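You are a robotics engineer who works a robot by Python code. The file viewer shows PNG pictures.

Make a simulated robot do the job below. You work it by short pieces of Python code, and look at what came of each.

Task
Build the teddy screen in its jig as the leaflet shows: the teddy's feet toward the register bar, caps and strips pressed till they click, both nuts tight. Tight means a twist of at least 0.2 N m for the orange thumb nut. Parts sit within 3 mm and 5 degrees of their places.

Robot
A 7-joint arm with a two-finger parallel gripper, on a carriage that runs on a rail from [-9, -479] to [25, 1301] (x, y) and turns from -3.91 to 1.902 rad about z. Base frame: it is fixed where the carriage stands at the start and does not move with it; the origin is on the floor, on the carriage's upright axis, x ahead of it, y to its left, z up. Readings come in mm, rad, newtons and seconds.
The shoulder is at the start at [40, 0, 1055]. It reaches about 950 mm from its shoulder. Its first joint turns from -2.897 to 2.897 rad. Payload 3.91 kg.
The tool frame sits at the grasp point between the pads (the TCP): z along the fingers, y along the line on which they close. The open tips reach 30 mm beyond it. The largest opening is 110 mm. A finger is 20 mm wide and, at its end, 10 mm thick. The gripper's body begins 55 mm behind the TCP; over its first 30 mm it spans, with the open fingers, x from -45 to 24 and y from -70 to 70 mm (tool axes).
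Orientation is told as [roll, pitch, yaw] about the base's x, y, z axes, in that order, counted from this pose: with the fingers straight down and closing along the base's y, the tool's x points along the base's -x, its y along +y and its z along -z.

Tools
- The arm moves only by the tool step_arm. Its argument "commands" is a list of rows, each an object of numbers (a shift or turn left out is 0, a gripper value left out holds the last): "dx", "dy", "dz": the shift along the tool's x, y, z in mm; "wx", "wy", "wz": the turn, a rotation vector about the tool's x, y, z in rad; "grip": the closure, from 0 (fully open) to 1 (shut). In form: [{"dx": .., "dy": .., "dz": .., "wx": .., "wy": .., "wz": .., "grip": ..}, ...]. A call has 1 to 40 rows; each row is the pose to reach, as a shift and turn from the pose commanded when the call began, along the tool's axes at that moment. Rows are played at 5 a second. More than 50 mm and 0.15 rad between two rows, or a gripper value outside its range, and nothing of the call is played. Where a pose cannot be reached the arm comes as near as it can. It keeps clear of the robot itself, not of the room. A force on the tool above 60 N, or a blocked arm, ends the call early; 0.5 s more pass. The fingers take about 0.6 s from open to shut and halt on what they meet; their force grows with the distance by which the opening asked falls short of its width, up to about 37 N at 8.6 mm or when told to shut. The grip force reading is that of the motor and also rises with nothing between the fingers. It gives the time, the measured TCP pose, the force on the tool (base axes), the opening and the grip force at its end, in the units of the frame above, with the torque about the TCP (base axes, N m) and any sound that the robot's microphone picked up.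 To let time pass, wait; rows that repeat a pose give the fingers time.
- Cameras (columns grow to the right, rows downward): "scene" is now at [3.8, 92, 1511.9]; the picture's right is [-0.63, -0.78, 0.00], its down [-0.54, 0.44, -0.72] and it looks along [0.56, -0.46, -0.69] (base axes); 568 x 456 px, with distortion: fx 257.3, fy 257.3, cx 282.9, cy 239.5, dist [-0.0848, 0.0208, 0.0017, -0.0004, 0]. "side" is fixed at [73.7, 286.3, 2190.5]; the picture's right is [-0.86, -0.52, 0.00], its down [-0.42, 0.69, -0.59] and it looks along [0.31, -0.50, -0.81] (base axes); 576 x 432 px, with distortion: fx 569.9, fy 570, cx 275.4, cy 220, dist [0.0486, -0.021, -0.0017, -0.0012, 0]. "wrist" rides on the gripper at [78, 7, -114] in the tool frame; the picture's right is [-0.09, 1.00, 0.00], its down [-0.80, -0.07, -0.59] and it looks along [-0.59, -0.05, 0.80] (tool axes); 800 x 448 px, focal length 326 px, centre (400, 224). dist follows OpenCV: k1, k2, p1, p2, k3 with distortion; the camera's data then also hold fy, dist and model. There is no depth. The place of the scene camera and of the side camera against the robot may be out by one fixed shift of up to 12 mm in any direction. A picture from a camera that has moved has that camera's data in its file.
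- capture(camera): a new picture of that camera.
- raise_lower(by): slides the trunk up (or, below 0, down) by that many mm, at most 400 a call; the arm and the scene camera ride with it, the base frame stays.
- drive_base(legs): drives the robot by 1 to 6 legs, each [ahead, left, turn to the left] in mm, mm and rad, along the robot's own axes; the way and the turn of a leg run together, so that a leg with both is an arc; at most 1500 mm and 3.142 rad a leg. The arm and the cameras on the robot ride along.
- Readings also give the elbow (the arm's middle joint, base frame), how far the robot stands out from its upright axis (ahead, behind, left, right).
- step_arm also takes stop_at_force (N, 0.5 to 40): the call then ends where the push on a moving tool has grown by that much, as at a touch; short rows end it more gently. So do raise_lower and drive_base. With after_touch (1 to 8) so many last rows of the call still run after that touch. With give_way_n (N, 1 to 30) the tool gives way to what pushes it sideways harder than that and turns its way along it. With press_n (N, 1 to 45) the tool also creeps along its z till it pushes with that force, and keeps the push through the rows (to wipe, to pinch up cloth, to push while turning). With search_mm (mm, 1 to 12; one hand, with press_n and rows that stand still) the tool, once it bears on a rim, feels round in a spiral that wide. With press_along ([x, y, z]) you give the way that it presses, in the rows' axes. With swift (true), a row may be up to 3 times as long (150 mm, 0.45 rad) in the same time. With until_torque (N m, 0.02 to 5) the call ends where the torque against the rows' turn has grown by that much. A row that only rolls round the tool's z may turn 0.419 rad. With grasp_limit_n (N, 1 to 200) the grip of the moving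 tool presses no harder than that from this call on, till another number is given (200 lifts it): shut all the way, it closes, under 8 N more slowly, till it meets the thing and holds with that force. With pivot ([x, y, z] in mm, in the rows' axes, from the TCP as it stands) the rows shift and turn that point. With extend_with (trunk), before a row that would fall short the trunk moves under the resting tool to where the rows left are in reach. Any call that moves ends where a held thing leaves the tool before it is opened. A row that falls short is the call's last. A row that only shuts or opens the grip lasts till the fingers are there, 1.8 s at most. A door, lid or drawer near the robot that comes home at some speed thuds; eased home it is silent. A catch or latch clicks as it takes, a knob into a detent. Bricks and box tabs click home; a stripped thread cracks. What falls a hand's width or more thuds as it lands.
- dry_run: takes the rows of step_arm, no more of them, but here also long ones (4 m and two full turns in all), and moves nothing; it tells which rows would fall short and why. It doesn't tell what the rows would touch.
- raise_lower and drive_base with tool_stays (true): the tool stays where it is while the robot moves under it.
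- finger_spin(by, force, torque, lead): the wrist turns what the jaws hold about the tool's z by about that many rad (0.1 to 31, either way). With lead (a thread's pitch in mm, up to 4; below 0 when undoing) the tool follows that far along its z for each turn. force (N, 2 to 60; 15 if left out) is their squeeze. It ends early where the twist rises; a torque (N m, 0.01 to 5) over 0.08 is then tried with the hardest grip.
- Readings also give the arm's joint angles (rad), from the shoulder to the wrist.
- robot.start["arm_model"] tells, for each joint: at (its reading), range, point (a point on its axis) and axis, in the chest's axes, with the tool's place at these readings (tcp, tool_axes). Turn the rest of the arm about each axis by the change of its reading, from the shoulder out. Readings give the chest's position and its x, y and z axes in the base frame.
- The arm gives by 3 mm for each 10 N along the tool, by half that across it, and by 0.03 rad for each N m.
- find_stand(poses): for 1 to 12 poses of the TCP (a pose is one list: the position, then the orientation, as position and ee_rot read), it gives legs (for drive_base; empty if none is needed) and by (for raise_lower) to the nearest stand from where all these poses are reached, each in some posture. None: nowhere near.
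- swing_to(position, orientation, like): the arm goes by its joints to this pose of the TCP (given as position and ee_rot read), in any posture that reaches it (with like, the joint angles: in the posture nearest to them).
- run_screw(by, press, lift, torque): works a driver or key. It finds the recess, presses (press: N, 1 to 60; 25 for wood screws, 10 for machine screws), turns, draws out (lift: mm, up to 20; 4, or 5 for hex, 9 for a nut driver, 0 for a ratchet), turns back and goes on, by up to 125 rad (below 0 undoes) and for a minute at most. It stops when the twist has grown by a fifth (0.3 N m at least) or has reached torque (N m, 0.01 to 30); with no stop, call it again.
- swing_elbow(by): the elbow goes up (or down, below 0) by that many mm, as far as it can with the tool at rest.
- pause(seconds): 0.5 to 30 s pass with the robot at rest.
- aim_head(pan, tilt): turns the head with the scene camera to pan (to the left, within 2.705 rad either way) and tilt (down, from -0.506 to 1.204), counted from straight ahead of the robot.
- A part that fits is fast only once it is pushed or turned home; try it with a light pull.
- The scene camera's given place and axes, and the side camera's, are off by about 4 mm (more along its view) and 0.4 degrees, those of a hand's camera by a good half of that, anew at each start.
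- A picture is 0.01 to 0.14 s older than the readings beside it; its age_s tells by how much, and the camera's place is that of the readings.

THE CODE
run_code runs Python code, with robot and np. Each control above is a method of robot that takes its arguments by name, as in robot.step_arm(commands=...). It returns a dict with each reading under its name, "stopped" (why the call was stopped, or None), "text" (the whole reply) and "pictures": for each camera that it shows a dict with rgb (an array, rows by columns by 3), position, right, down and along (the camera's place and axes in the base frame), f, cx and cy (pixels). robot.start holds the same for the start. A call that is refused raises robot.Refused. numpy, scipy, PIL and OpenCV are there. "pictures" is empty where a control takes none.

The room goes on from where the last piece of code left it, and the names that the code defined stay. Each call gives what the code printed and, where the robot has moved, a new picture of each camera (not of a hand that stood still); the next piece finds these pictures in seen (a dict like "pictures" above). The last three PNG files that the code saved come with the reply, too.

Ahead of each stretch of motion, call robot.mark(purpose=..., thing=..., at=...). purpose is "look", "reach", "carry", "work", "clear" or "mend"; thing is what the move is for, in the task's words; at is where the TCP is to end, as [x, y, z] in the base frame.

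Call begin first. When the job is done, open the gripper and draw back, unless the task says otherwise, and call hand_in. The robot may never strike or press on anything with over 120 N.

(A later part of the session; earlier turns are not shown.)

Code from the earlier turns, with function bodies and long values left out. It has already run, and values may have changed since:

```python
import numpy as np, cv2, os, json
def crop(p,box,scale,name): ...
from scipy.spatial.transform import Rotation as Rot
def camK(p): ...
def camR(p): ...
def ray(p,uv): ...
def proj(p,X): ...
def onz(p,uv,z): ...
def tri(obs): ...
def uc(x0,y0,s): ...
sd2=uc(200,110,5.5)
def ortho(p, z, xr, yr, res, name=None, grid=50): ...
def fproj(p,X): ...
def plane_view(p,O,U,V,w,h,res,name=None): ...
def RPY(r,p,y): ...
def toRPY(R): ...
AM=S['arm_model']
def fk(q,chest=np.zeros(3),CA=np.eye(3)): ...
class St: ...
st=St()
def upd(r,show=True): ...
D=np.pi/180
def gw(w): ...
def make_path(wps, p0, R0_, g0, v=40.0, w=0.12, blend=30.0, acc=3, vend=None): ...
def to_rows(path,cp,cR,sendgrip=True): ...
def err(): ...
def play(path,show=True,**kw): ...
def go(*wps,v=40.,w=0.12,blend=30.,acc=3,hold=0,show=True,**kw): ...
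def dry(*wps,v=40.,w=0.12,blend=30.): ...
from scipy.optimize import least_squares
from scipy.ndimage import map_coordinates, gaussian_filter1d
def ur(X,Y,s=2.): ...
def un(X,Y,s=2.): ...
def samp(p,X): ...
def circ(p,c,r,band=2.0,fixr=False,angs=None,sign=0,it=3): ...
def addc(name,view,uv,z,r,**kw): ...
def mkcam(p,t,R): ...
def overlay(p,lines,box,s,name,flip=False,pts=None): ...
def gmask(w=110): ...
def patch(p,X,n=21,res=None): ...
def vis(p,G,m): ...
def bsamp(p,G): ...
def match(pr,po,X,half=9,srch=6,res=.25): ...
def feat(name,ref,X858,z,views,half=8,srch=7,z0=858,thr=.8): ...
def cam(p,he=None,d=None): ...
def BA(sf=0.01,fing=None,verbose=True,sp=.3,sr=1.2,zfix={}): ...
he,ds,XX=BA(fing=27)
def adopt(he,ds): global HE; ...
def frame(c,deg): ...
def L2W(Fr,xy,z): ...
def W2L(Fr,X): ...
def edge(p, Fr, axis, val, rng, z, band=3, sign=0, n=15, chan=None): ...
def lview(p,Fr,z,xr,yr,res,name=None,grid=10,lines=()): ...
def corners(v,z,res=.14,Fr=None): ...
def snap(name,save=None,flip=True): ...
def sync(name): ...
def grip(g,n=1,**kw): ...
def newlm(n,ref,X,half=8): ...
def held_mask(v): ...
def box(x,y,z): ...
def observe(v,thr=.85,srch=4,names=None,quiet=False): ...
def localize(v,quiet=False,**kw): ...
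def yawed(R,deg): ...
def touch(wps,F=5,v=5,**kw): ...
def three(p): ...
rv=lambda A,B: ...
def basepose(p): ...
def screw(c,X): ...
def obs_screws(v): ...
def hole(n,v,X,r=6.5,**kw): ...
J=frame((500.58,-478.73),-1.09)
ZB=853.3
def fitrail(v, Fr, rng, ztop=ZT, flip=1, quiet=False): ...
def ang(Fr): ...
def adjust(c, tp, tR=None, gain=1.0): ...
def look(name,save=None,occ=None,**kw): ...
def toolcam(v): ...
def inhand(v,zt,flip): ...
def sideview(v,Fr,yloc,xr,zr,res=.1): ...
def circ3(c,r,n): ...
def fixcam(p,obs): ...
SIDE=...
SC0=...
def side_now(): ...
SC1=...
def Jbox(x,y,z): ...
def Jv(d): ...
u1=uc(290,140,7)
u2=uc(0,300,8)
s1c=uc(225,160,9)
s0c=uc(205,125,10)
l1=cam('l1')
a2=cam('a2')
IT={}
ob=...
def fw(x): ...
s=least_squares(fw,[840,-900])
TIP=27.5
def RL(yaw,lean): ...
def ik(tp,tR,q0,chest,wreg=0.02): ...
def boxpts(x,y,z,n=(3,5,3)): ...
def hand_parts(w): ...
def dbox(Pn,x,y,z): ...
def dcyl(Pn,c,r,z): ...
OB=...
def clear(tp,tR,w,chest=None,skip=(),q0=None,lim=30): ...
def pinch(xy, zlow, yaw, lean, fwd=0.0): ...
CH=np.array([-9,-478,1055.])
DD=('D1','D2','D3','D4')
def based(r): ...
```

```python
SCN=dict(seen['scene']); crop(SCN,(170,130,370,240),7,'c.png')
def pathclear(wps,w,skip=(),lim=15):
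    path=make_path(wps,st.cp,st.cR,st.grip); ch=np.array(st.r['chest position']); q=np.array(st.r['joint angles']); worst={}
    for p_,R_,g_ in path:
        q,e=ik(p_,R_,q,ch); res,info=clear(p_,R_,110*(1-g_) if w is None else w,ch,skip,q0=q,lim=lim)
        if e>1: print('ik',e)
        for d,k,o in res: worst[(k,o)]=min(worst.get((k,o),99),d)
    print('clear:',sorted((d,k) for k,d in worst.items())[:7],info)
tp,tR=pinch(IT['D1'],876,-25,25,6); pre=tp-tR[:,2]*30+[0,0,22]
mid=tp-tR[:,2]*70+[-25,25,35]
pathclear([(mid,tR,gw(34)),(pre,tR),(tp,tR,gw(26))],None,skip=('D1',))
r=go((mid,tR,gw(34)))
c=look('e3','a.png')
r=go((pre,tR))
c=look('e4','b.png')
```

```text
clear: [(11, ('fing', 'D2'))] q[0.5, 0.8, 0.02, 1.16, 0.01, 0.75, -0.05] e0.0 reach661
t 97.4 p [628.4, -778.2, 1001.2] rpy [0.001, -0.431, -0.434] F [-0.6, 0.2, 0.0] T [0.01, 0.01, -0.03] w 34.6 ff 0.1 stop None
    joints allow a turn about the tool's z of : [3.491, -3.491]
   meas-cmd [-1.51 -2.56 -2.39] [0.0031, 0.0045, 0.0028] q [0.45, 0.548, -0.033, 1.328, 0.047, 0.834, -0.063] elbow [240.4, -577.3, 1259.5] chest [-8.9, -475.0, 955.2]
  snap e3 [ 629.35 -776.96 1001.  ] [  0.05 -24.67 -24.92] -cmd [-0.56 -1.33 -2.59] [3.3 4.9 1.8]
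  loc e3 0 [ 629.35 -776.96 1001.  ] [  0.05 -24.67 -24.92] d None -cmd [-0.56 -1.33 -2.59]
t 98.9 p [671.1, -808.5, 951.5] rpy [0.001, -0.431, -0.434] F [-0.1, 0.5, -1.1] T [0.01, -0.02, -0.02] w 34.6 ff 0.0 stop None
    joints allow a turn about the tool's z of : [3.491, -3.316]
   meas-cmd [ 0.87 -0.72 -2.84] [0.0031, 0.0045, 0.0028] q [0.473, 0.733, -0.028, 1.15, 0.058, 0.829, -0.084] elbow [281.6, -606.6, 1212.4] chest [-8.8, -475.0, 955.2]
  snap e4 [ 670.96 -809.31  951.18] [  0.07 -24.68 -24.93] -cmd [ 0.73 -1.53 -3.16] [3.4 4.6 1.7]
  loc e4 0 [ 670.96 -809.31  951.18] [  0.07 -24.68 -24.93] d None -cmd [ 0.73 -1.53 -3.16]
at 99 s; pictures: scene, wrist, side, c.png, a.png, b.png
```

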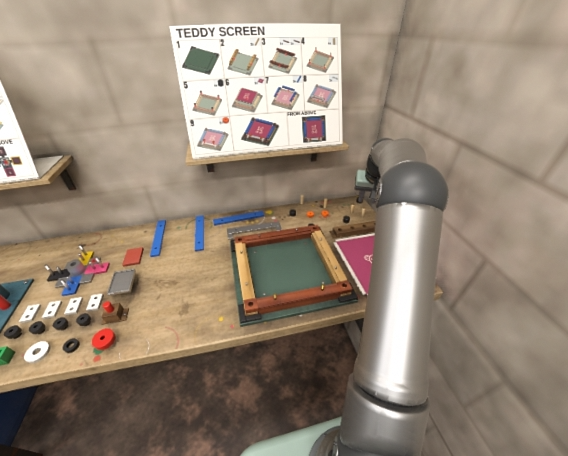

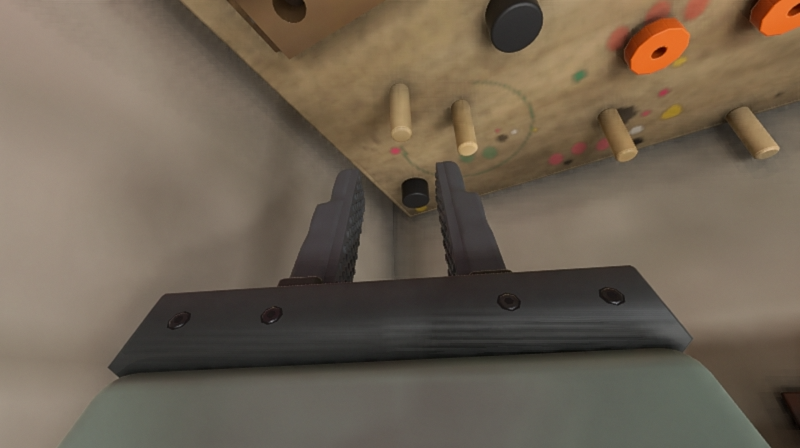

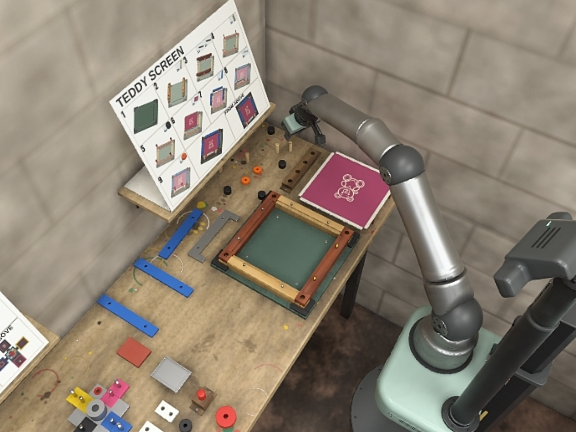

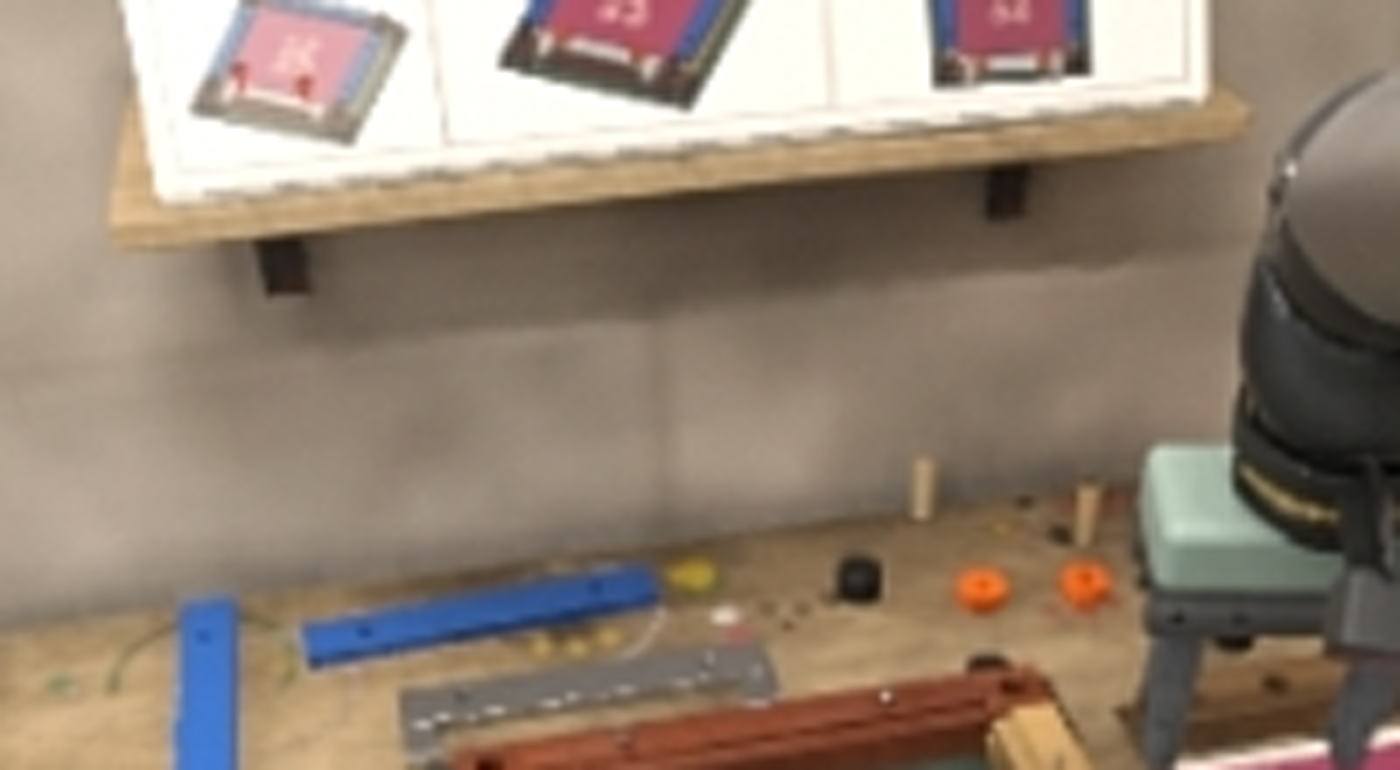

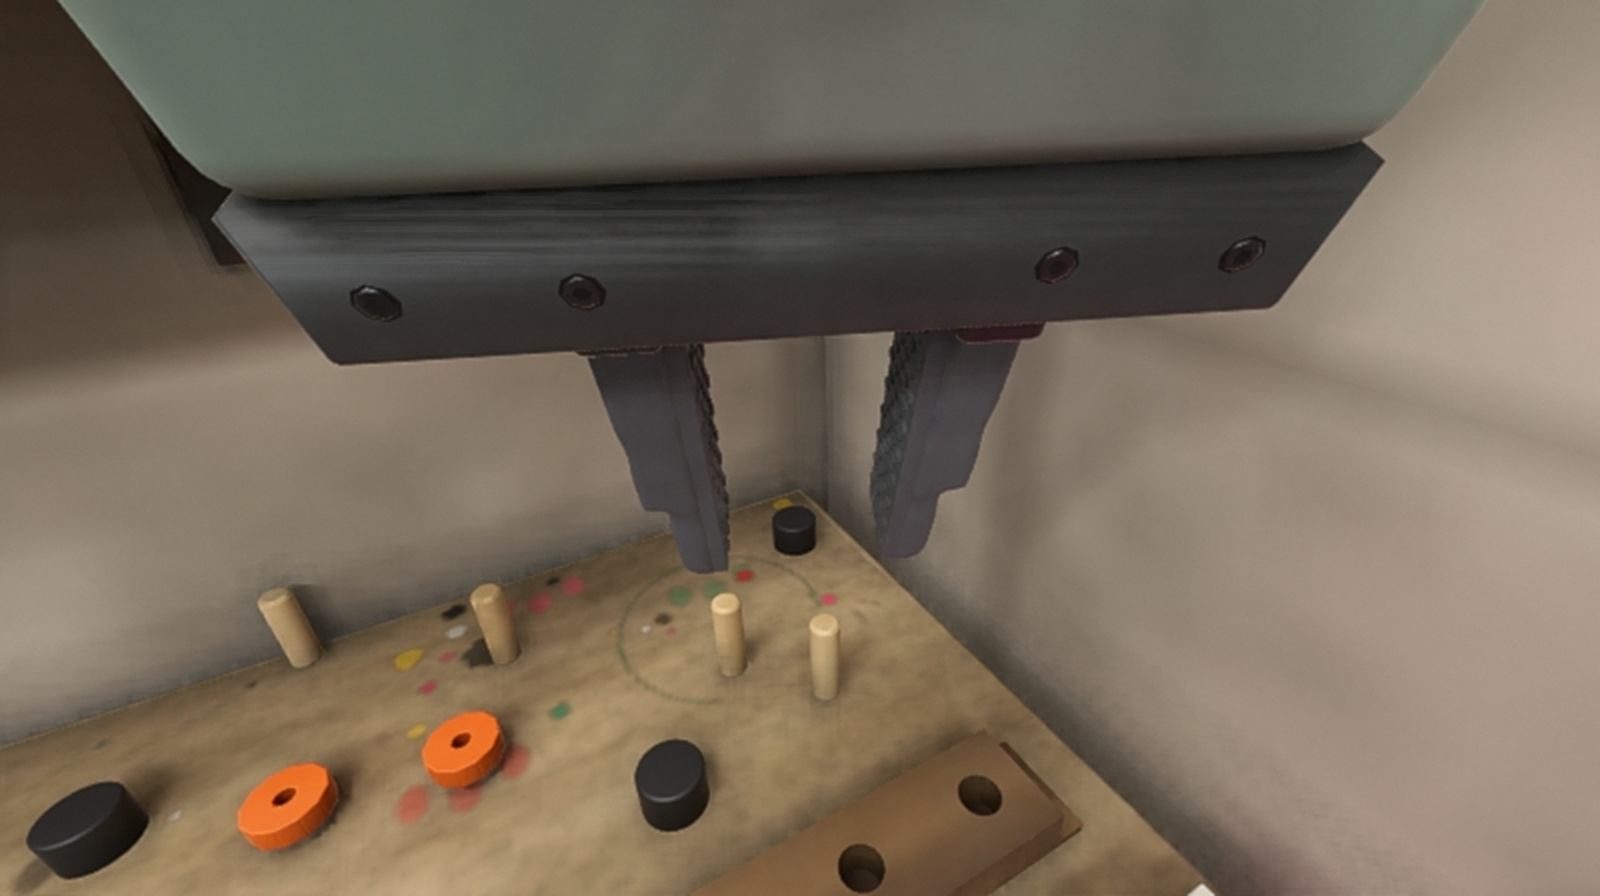

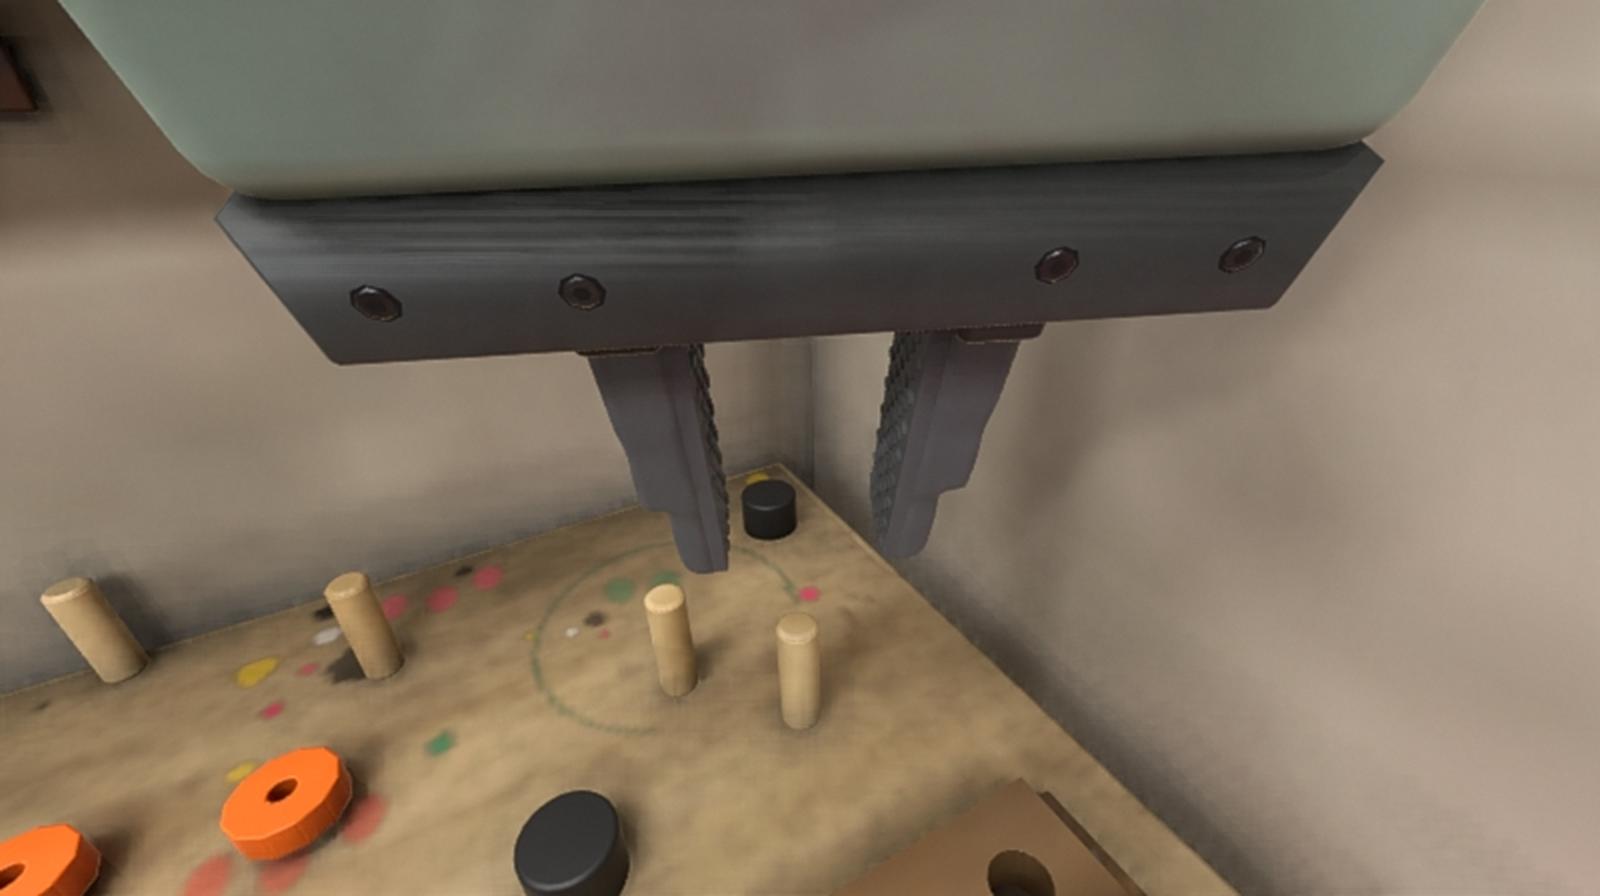

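```python
for n,uv in [('gs1',ur(561,710)),('yl1',ur(408,659)),('rd1',ur(745,576)),('pk3',ur(829,599)),('pk4',ur(429,688)),('gs2',ur(680,596)),('dk1',ur(662,619)),('pk5',ur(573,585)),('rd2',ur(413,804))]:
    newlm(n,'e3',onz(cam('e3'),uv,ZB)[0],half=9)
for v in ('e4','l1','e1','a2','a3','b5','c3'): observe(v,thr=.85,srch=5)
for v in ('d5','d6','d7','d8','d9'): pass
he,ds,X_=BA(fing=27,sp=.35,sr=.9,verbose=False); adopt(he,ds); XX.update(X_)
print({n:XX[n].round(1).tolist() for n in ('gs1','yl1','rd1','pk3','pk4','rd2','yel','wht','pink','s1','s2','s3','s4','nose')})
def cylsil(c,a,b,r,n=48,ch=0.):
    # silhouette points (3D) of a cylinder from a to b
    a=np.array(a,float);b=np.array(b,float);ax=(b-a)/np.linalg.norm(b-a); v=(a+b)/2-c['position']; v=v-ax*(v@ax); d=np.linalg.norm(v); v/=d; u=np.cross(ax,v)
    al=np.arccos(np.clip(-r/d,-1,1)); P_=[];T_=[];kind=[]
    for s in(1,-1):
        for t in np.linspace(.12,.88,10):
            P_.append(a+(b-a)*t+r*(np.cos(al)*v+s*np.sin(al)*u));T_.append(ax);kind.append(0)
    for e,k,sg in((a,1,-1),(b,2,1)):
        facing=(c['position']-e)@ax*sg>0
        ths=np.linspace(-1.2,1.2,9)+(0 if facing else np.pi)
        for th in ths:
            P_.append(e-sg*ax*ch/2+(r-ch/2)*(np.cos(th)*v+np.sin(th)*u));T_.append(-np.sin(th)*v+np.cos(th)*u);kind.append(k)
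    return np.array(P_),np.array(T_),np.array(kind)
def edgepts(c,P_,T_,band=3,mask=None):
    uv=fproj(c,P_); t=fproj(c,P_+T_*.1)-uv; t/=np.linalg.norm(t,axis=1,keepdims=True); nrm=np.c_[-t[:,1],t[:,0]]
    s_=np.arange(-band,band+.01,.1); G=(uv[:,None]+nrm[:,None]*s_[None,:,None]).astype(np.float32)
    I=sum(cv2.remap(c['rgb'].astype(np.float32),G[...,0]+np.float32(k)*t[:,None,0].astype(np.float32),G[...,1]+np.float32(k)*t[:,None,1].astype(np.float32),cv2.INTER_CUBIC) for k in(-1,0,1))/3
    g=np.linalg.norm(gaussian_filter1d(I,5,axis=1,order=1),axis=-1)*10; k=g.argmax(1); ok=(k>1)&(k<len(s_)-2)&(uv[:,1]>2)&(uv[:,0]>2)&(uv[:,0]<797)
    if mask is not None: ok&=mask[np.clip(uv[:,1].astype(int),0,447),np.clip(uv[:,0].astype(int),0,799)]>0
    return uv+nrm*s_[k][:,None],nrm,np.clip(g.max(1)/15,0,1)*ok
def fitcyl(views,X,r,zb=None,fixr=False,fixz=False,ch=1.,band=3,kinds=(0,1,2)):
    zb=ZB if zb is None else zb; x=np.array([X[0],X[1],X[2],r],float); x0=x.copy(); cs=[cam(v) for v in views]; ms=[held_mask(v) for v in views]
    for it in range(4):
        E=[]
        for c,m in zip(cs,ms):
            P_,T_,kd=cylsil(c,(x[0],x[1],zb),x[:3],x[3],ch=ch); e,nr,w=edgepts(c,P_,T_,band if it<2 else 1.5,m); E.append((e,nr,w*np.isin(kd,kinds)))
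        def f(y):
            o=[((fproj(c,cylsil(c,(y[0],y[1],zb),y[:3],y[3],ch=ch)[0])-e)*nr).sum(1)*w for c,(e,nr,w) in zip(cs,E)]
            return np.concatenate(o+[[(y[3]-x0[3])*(50 if fixr else .01),(y[2]-x0[2])*(50 if fixz else .01)]])
        s=least_squares(f,x,loss='soft_l1',f_scale=.3); x=s.x
    return x,np.median(np.abs(s.fun))
def cyllines(a,b,r):
    a=np.array(a,float);b=np.array(b,float); return [circ3(a,r,b-a),circ3(b,r,b-a)]
L=[]
for n in ('D1','D2','D3','D4','C2','C3','C4'):
    x,e=fitcyl(['e3','e4'] if n!='C3' else ['e3','b1','e1'],IT[n],5.5 if n[0]=='D' else 11,band=4); print(n,x,W2L(J,x),round(e,2)); IT[n]=x[:3]; L+=cyllines((x[0],x[1],ZB),x[:3],x[3])
overlay(cam('e4'),L,(370,0,800,220),3.7,'a.png',flip=True)
br=uc(170,130,7)
for uv in (br(268,293),br(308,293),br(990,217),br(1022,217)):
    v=ray(SCN,uv)[0]; n_=np.r_[J[1][:,0],0]; t=(336.5-W2L(J,SCN['position'])[0])/(v@n_); X=SCN['position']+v*t; print(W2L(J,X),X[2])
```

```text
e4 [('gs1', [0.3, 0.4]), ('yl1', [0.3, 0.3]), ('pk3', [0.3, 0.8]), ('pk4', [0.3, 0.3]), ('gs2', [0.8, 1.1]), ('dk1', [0.3, 0.5]), ('pk5', [0.4, 0.6])]
l1 [('nose', [0.1, 0.1]), ('ear1', [0.0, -0.0]), ('ear2', [0.1, -0.1]), ('foot1', [0.0, -0.0]), ('flower', [0.0, -0.0]), ('gs1', [1.3, -0.9]), ('rd2', [2.0, -1.1])]
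e1 [('nose', [0.0, -0.0]), ('ear1', [0.0, -0.0]), ('ear2', [0.0, -0.1]), ('foot1', [0.0, -0.1]), ('flower', [-0.0, -0.1]), ('pk4', [1.7, -0.6])]
a2 [('smudge', [-0.2, 0.2])]
a3 [('dk1', [1.6, -1.5])]
b5 [('rd1', [1.4, -1.3]), ('gs2', [1.5, -1.3]), ('dk1', [1.5, -1.1])]
c3 [('rd1', [0.7, -0.4]), ('gs2', [0.7, -0.5]), ('dk1', [0.7, -0.4])]
he [ 0.77  0.44  3.25 -0.16 -1.98 -0.73  0.  ] +- [0.19 0.18 0.89 0.45 0.78 0.56 0.01] cost 50.5 n 151
{'gs1': [734.1, -718.3, 852.4], 'yl1': [799.4, -664.4, 851.8], 'rd1': [769.9, -817.3, 852.4], 'pk3': [731.2, -843.8, 854.0], 'pk4': [775.6, -672.0, 852.1], 'rd2': [718.3, -664.8, 854.7], 'yel': [800.5, -489.5, 851.7], 'wht': [759.7, -497.6, 851.9], 'pink': [359.4, -304.5, 852.3], 's1': [422.1, -397.1, 870.1], 's2': [419.1, -557.0, 869.7], 's3': [582.4, -400.0, 869.6], 's4': [579.0, -560.1, 870.2], 'nose': [450.7, -739.2, 877.5]}
D1 [ 686.36 -813.91  891.46    5.03] [ 192.13 -331.59] 0.2
D2 [ 717.31 -787.18  890.46    5.89] [ 222.56 -304.27] 0.16
D3 [ 776.18 -703.7   890.29    5.9 ] [ 279.83 -219.69] 0.21
D4 [ 822.64 -625.39  890.07    6.06] [ 324.8 -140.5] 0.2
C2 [ 673.17 -745.31  871.34   11.65] [ 177.63 -263.24] 0.19
C3 [ 759.98 -570.7   869.63   11.73] [261.1  -87.02] 0.21
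C4 [ 778.81 -851.31  870.98   11.46] [ 285.26 -367.22] 0.1
[336.5  186.56] 1027.4203143113955
[336.5 168. ] 1025.0729548989736
[ 336.5  -174.44] 1027.8240825173475
[ 336.5 -191.8] 1026.1849976583635
at 99 s; pictures: a.png
```

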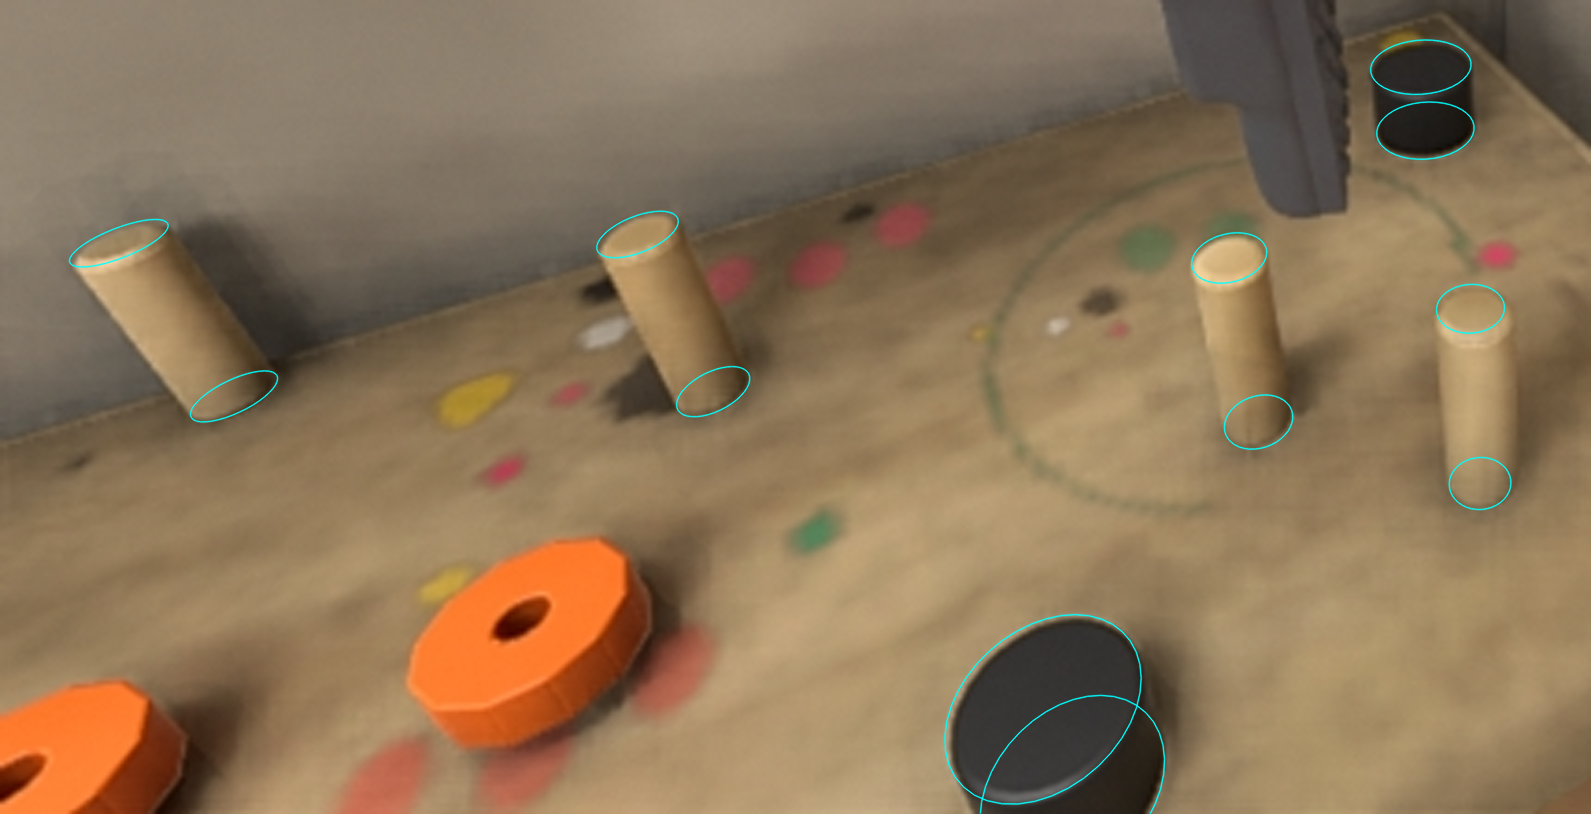

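```python
ZB=852.2; TIP=28.0; ZF=893.0
sc_=np.array([XX[n] for n in ('s1','s2','s3','s4')]); J=frame(sc_.mean(0),-1.09); print(J[0])
L=[]
for n in ('D1','D2','D3','D4','C2','C3','C4'):
    X0=IT[n].copy()
    if n=='D1': X0=onz(cam('e4'),ur(797,626),890)[0]
    if n[0]=='D': X0[2]=890
    x,e=fitcyl(['e3','e4'] if n!='C3' else ['e3','b1','e1'],X0,6 if n[0]=='D' else 11.5,band=2,fixr=n[0]=='D'); print(n,x,W2L(J,x),round(e,2)); IT[n]=x[:3]; L+=cyllines((x[0],x[1],ZB),x[:3],x[3])
overlay(cam('e4'),L,(370,60,520,170),8,'a.png',flip=True)
def brace(P_,y):
    d=((336.5-P_[:,0])-(P_[:,2]-1015))/np.sqrt(2); return np.hypot(np.maximum(np.maximum(d,0),P_[:,2]-1120),np.maximum(np.abs(P_[:,1]-y)-10,0))
OB['brk1']=lambda P_:brace(P_,-183); OB['brk2']=lambda P_:brace(P_,177); OB.pop('brk3')
for n,X in IT.items():
    OB[n]=(lambda c,r,z:(lambda P_:dcyl(P_,c,r,z)))(W2L(J,X),{'D':6,'C':11.5,'N':13}[n[0]],{'D':890.5,'C':870,'N':868}[n[0]])
for v,xy in [('e1',(120,120)),('e1',(120,-120)),('d2',(-120,119))]:
    h,rr,e=circ(cam(v),L2W(J,xy,ZF),6.5,sign=1); print(v,W2L(J,h),rr,e)
c=cam('e1')
for nm,a_ in [('B outer',(1,135,(-40,95))),('B step',(1,114,(-40,95))),('A outer',(1,-135,(-70,95))),('redB outer',(0,135,(-20,95)))]: print(nm,edge(c,J,*a_,ZF,band=3))
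c=cam('e2'); print('A outer',edge(c,J,1,-135,(-70,10),ZF,band=3),'A inner',edge(c,J,1,-105,(-70,10),ZF-3.5,band=3))
lview('e1',J,ZF,(-90,150),(-150,150),.22,'b.png')
```

```text
[ 500.64 -478.54]
D1 [ 687.84 -815.33  888.19    6.  ] [ 193.58 -333.17] 0.33
D2 [ 718.38 -787.48  889.46    6.  ] [ 223.58 -304.74] 0.19
D3 [ 777.16 -703.56  889.59    6.  ] [ 280.75 -219.71] 0.2
D4 [ 823.85 -624.84  889.44    6.  ] [ 325.94 -140.12] 0.11
C2 [ 673.86 -745.38  870.45   11.69] [ 178.27 -263.49] 0.1
C3 [ 760.06 -570.66  869.58   11.71] [261.13 -87.17] 0.2
C4 [ 780.17 -851.98  869.96   11.54] [ 286.59 -368.05] 0.1
e1 [119.38 119.43] 6.23877286760807 0.09781324719303941
e1 [ 119.32 -120.98] 6.259692359171883 0.09892628539450676
d2 [-120.48  119.12] 6.633155637918865 0.04521903023833114
B outer (np.float64(135.88), np.float64(0.39), 0.25)
B step (np.float64(115.12), np.float64(0.21), 0.16)
A outer (np.float64(-136.26), np.float64(-0.08), 0.04)
redB outer (np.float64(134.44), np.float64(0.22), 0.07)
A outer (np.float64(-135.99), np.float64(-0.07), 0.03) A inner (np.float64(-106.03), np.float64(-0.06), 0.03)
at 99 s; pictures: a.png, b.png
```

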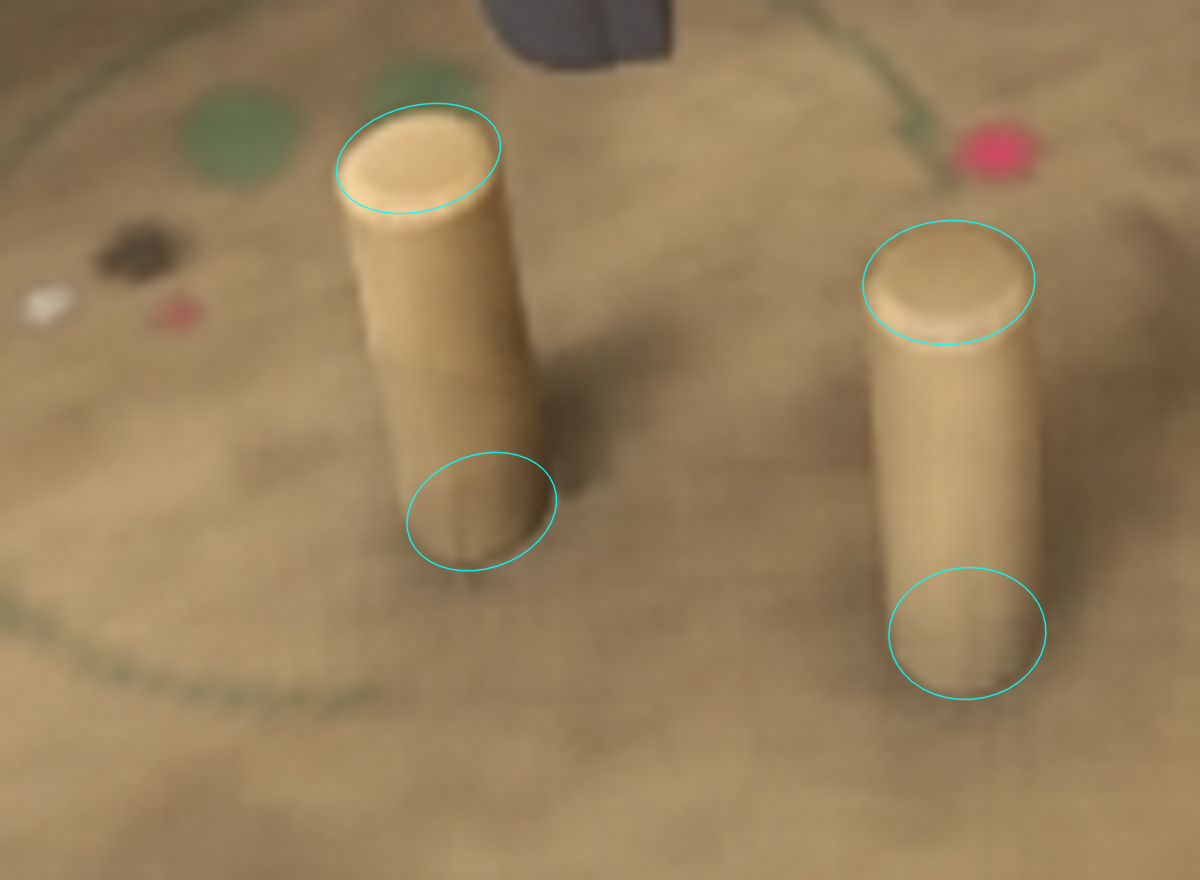

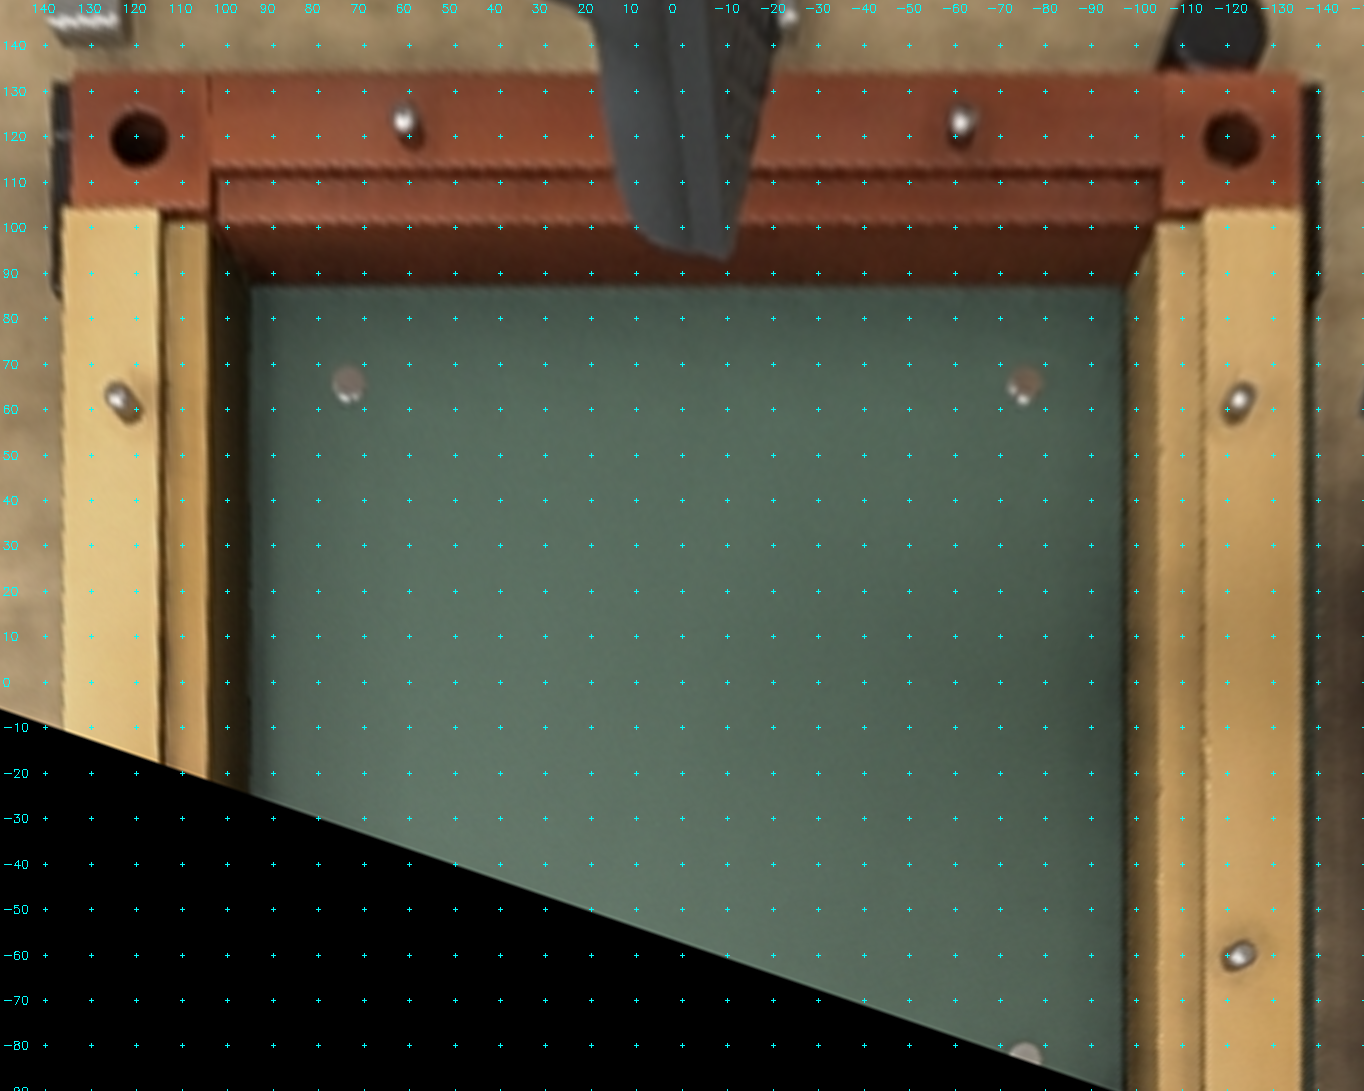

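```python
c=cam('e4'); tp,tR=pinch(IT['D1'],874,-25,25,6)
cp,cR=adjust(c,tp,tR)
r=go((cp+[0,0,18]-tR[:,2]*4,cR,gw(25)),(cp,cR),v=15,blend=6)
c=look('e5','a.png'); loc=c['R'].T@(np.r_[IT['D1'][:2],882]-c['t']); print('dowel in tool',loc)
overlay(c,cyllines((*IT['D1'][:2],ZB),(*IT['D1'][:2],889.6),6),(340,90,470,230),7,'b.png',flip=True)
```

```text
t 100.6 p [679.1, -810.8, 903.4] rpy [0.002, -0.439, -0.437] F [1.0, -0.6, -0.6] T [0.02, 0.0, 0.02] w 24.9 ff 0.1 stop None
    joints allow a turn about the tool's z of : [3.491, -3.491]
   meas-cmd [-0.26 -1.07 -3.3 ] [0.0037, 0.0016, 0.0017] q [0.469, 0.792, -0.026, 1.18, 0.061, 0.731, -0.084] elbow [296.0, -607.9, 1195.6] chest [-8.8, -475.0, 955.2]
  snap e5 [ 679.49 -810.09  903.49] [  0.14 -25.19 -25.01] -cmd [ 0.14 -0.36 -3.2 ] [3.8 0.9 2.3]
  loc e5 5 [ 679.83 -810.2   903.81] [  0.14 -25.2  -25.02] d [ 0.33 -0.1   0.32 -0.1  -0.22 -0.17] -cmd [ 0.47 -0.47 -2.89]
dowel in tool [ 0.75 -1.32 23.75]
at 101 s; pictures: scene, wrist, side, a.png, b.png
```

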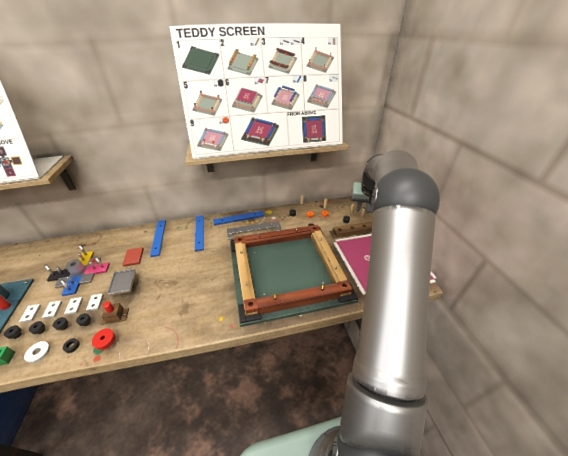

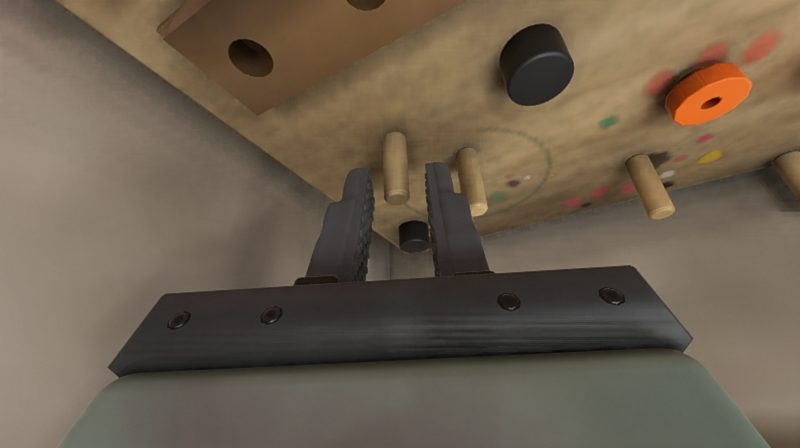

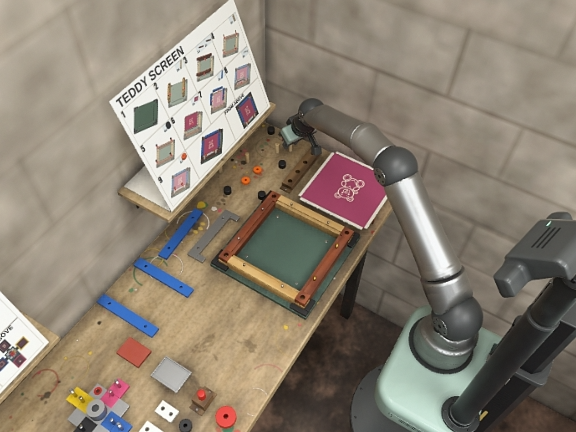

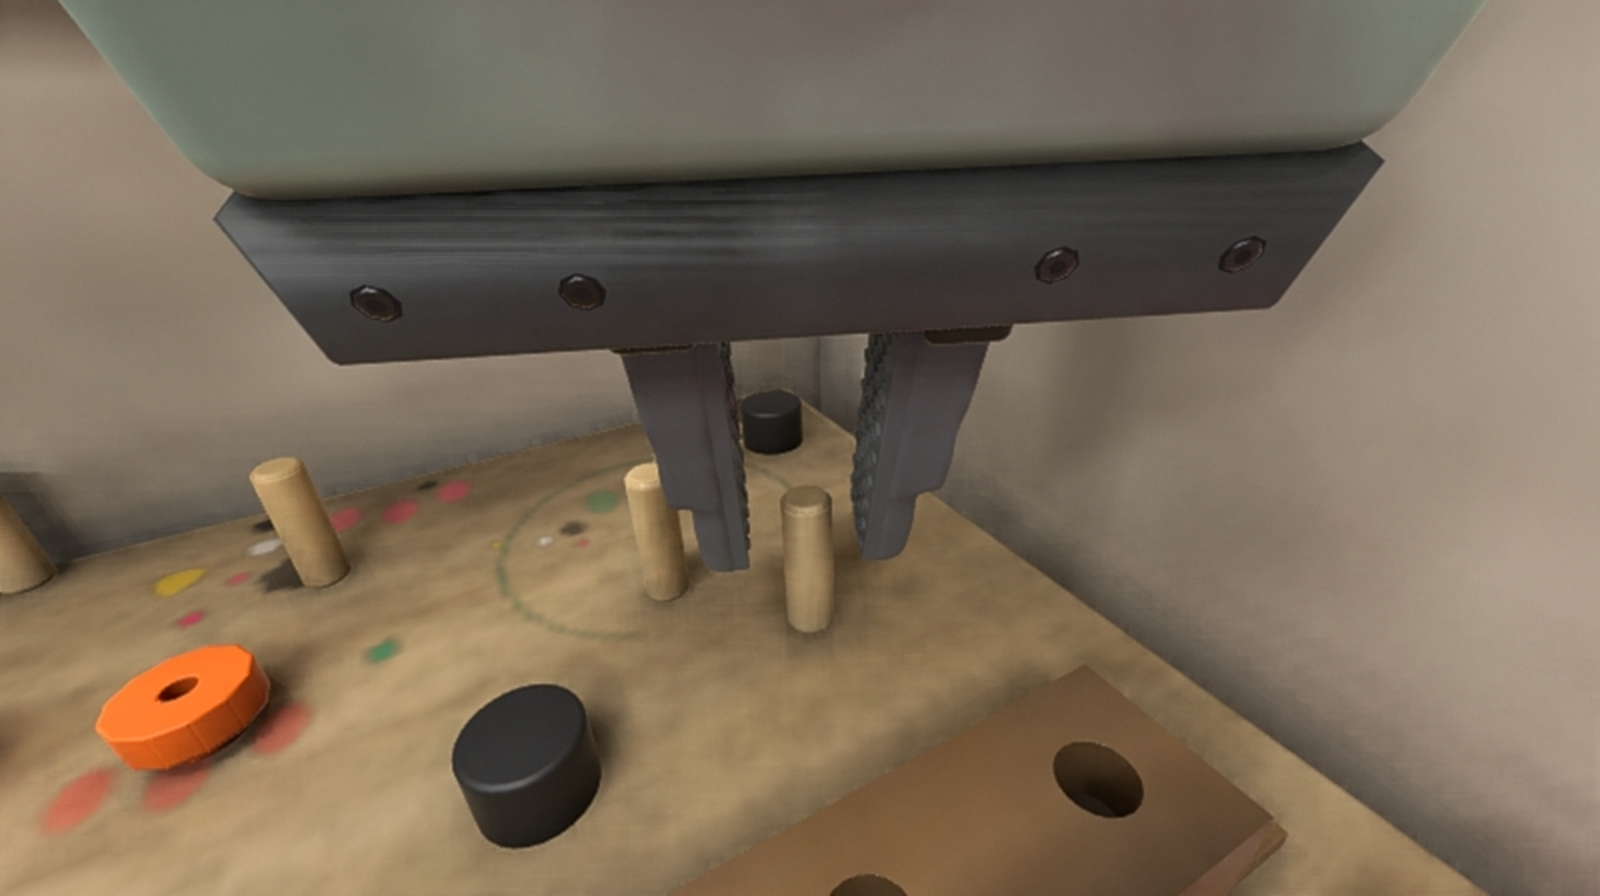

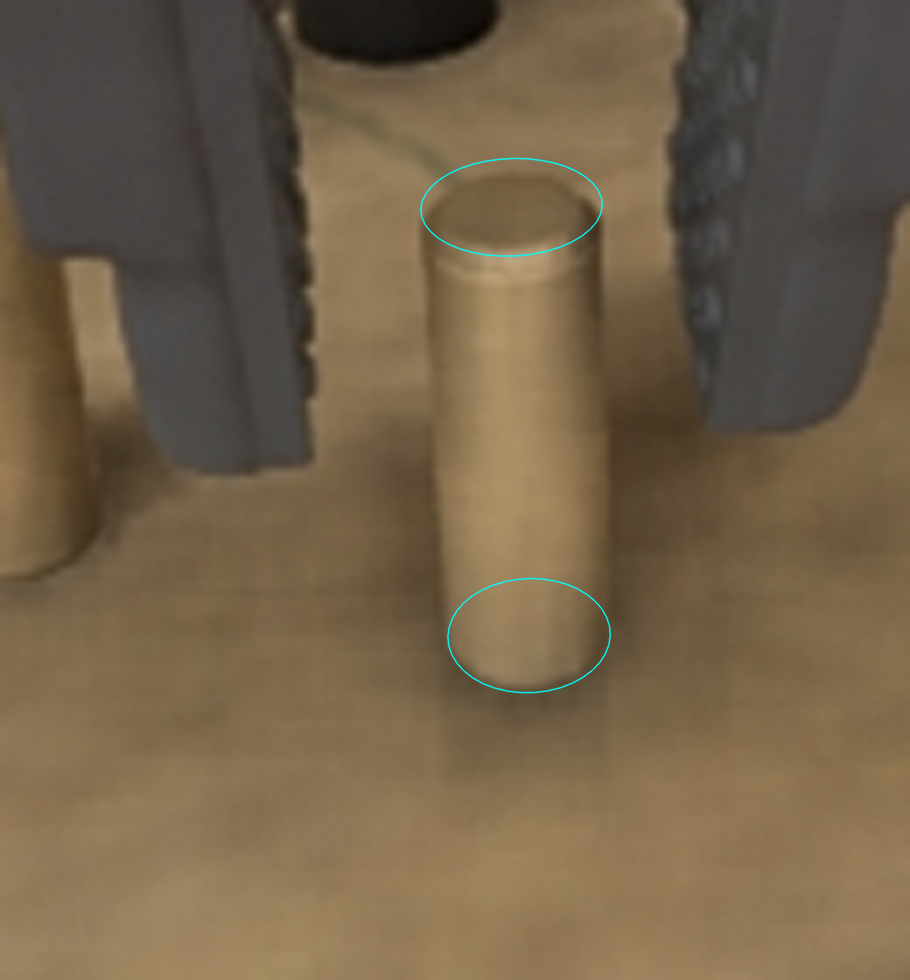

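```python
def closeon(dy,w0):
    cp=st.cp+st.cR[:,1]*dy
    return play([(cp,st.cR,st.grip),(cp,st.cR,gw(w0+6)),(cp,st.cR,gw(w0+2)),(cp,st.cR,gw(w0-3)),(cp,st.cR,1.0),(cp,st.cR,1.0)])
r=closeon(-1.2,12)
c=look('e6','a.png')
def holdframe(c,xy,ztop):
    # bottom point and axis of the held upright part in the tool frame
    b=c['R'].T@(np.r_[xy[:2],ZB]-c['t']); ax=c['R'].T@np.array([0,0,1.]); print('bottom in tool',b,'axis',ax.round(3).tolist()); b[1]=-ax[1]*0; ax[1]=0; return b,ax/np.linalg.norm(ax)
HB,HA=holdframe(c,IT['D1'],889.6)
assert 8<r['gripper_width']<13
HOLE={'NR':np.array([-120.4,-120.9]),'NL':np.array([-120.4,119.15]),'FR':np.array([119.35,-120.9]),'FL':np.array([119.35,119.3])}
def over(xyJ,zbot,yaw):
    lean=np.arctan2(-HA[0],-HA[2])/D; R=RL(yaw,lean); return L2W(J,xyJ,zbot)-R@HB,R
tp,tR=over(HOLE['NR'],ZF+22,-22); print(tp,toRPY(tR)/D,tR@HA)
robot.mark(purpose='carry',thing='first dowel',at=(tp-[0,0,42]).round(1).tolist())
wps=[(st.cp+[-3,2,65],None),(tp+[30,-20,35],tR),(tp,tR)]
pathclear(wps,12,skip=('D1',))
r=go(*wps,blend=30)
c=look('e7','b.png',occ=[box((-25,25),(-8,8),(0,55))])
overlay(toolcam('e7'),cyllines(HB,HB+HA*37.5,6),(330,60,480,230),6,'c.png',flip=True)
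```

```text
t 102.0 p [678.3, -812.4, 903.0] rpy [0.002, -0.441, -0.437] F [0.2, 1.1, 0.1] T [0.01, 0.0, -0.02] w 10.7 ff 34.8 stop None
    mean force : [0.03, 0.21, -0.2]
    joints allow a turn about the tool's z of : [3.491, -3.491]
   meas-cmd [-0.55 -1.58 -3.7 ] [0.0029, -0.0002, 0.0017] q [0.471, 0.792, -0.026, 1.178, 0.061, 0.733, -0.086] elbow [296.0, -607.9, 1195.6] chest [-8.9, -475.0, 955.2]
  snap e6 [ 678.97 -812.01  903.85] [  0.13 -25.18 -25.  ] -cmd [ 0.12 -1.19 -2.85] [3.8 1.1 2.5]
  loc e6 6 [ 679.15 -811.44  904.24] [  0.13 -25.18 -24.99] d [ 0.18  0.57  0.38 -0.03 -0.14  0.27] -cmd [ 0.3  -0.62 -2.47]
bottom in tool [13.52  0.03 51.14] axis [-0.426, 0.002, -0.905]
[ 369.12 -593.56  967.04] [  0.   -25.18 -22.  ] [ 0. -0.  1.]
clear: [] q[0.31, -0.21, -0.01, 2.41, -0.06, 0.5, 0.11] e0.0 reach335
t 105.3 p [366.7, -595.8, 964.6] rpy [-0.001, -0.441, -0.384] F [0.0, -0.7, -0.3] T [0.04, 0.03, 0.01] w 10.7 ff 34.6 stop None
    joints allow a turn about the tool's z of : [4.014, -4.189]
   meas-cmd [-2.42 -2.24 -2.44] [-0.0014, -0.001, -0.0005] q [0.354, -0.208, 0.021, 2.417, -0.037, 0.492, 0.079] elbow [-8.6, -458.4, 1335.4] chest [-8.9, -475.0, 955.2]
  snap e7 [ 367.04 -595.42  964.76] [ -0.02 -25.23 -21.97] -cmd [-2.08 -1.86 -2.27] [-0.6 -0.6  0.3]
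  loc e7 8 [ 367.28 -595.71  964.8 ] [ -0.04 -25.19 -22.04] d [ 0.24 -0.28  0.04 -0.02  0.69 -1.36] -cmd [-1.84 -2.15 -2.23]
at 105 s; pictures: scene, wrist, side, a.png, b.png, c.png
```

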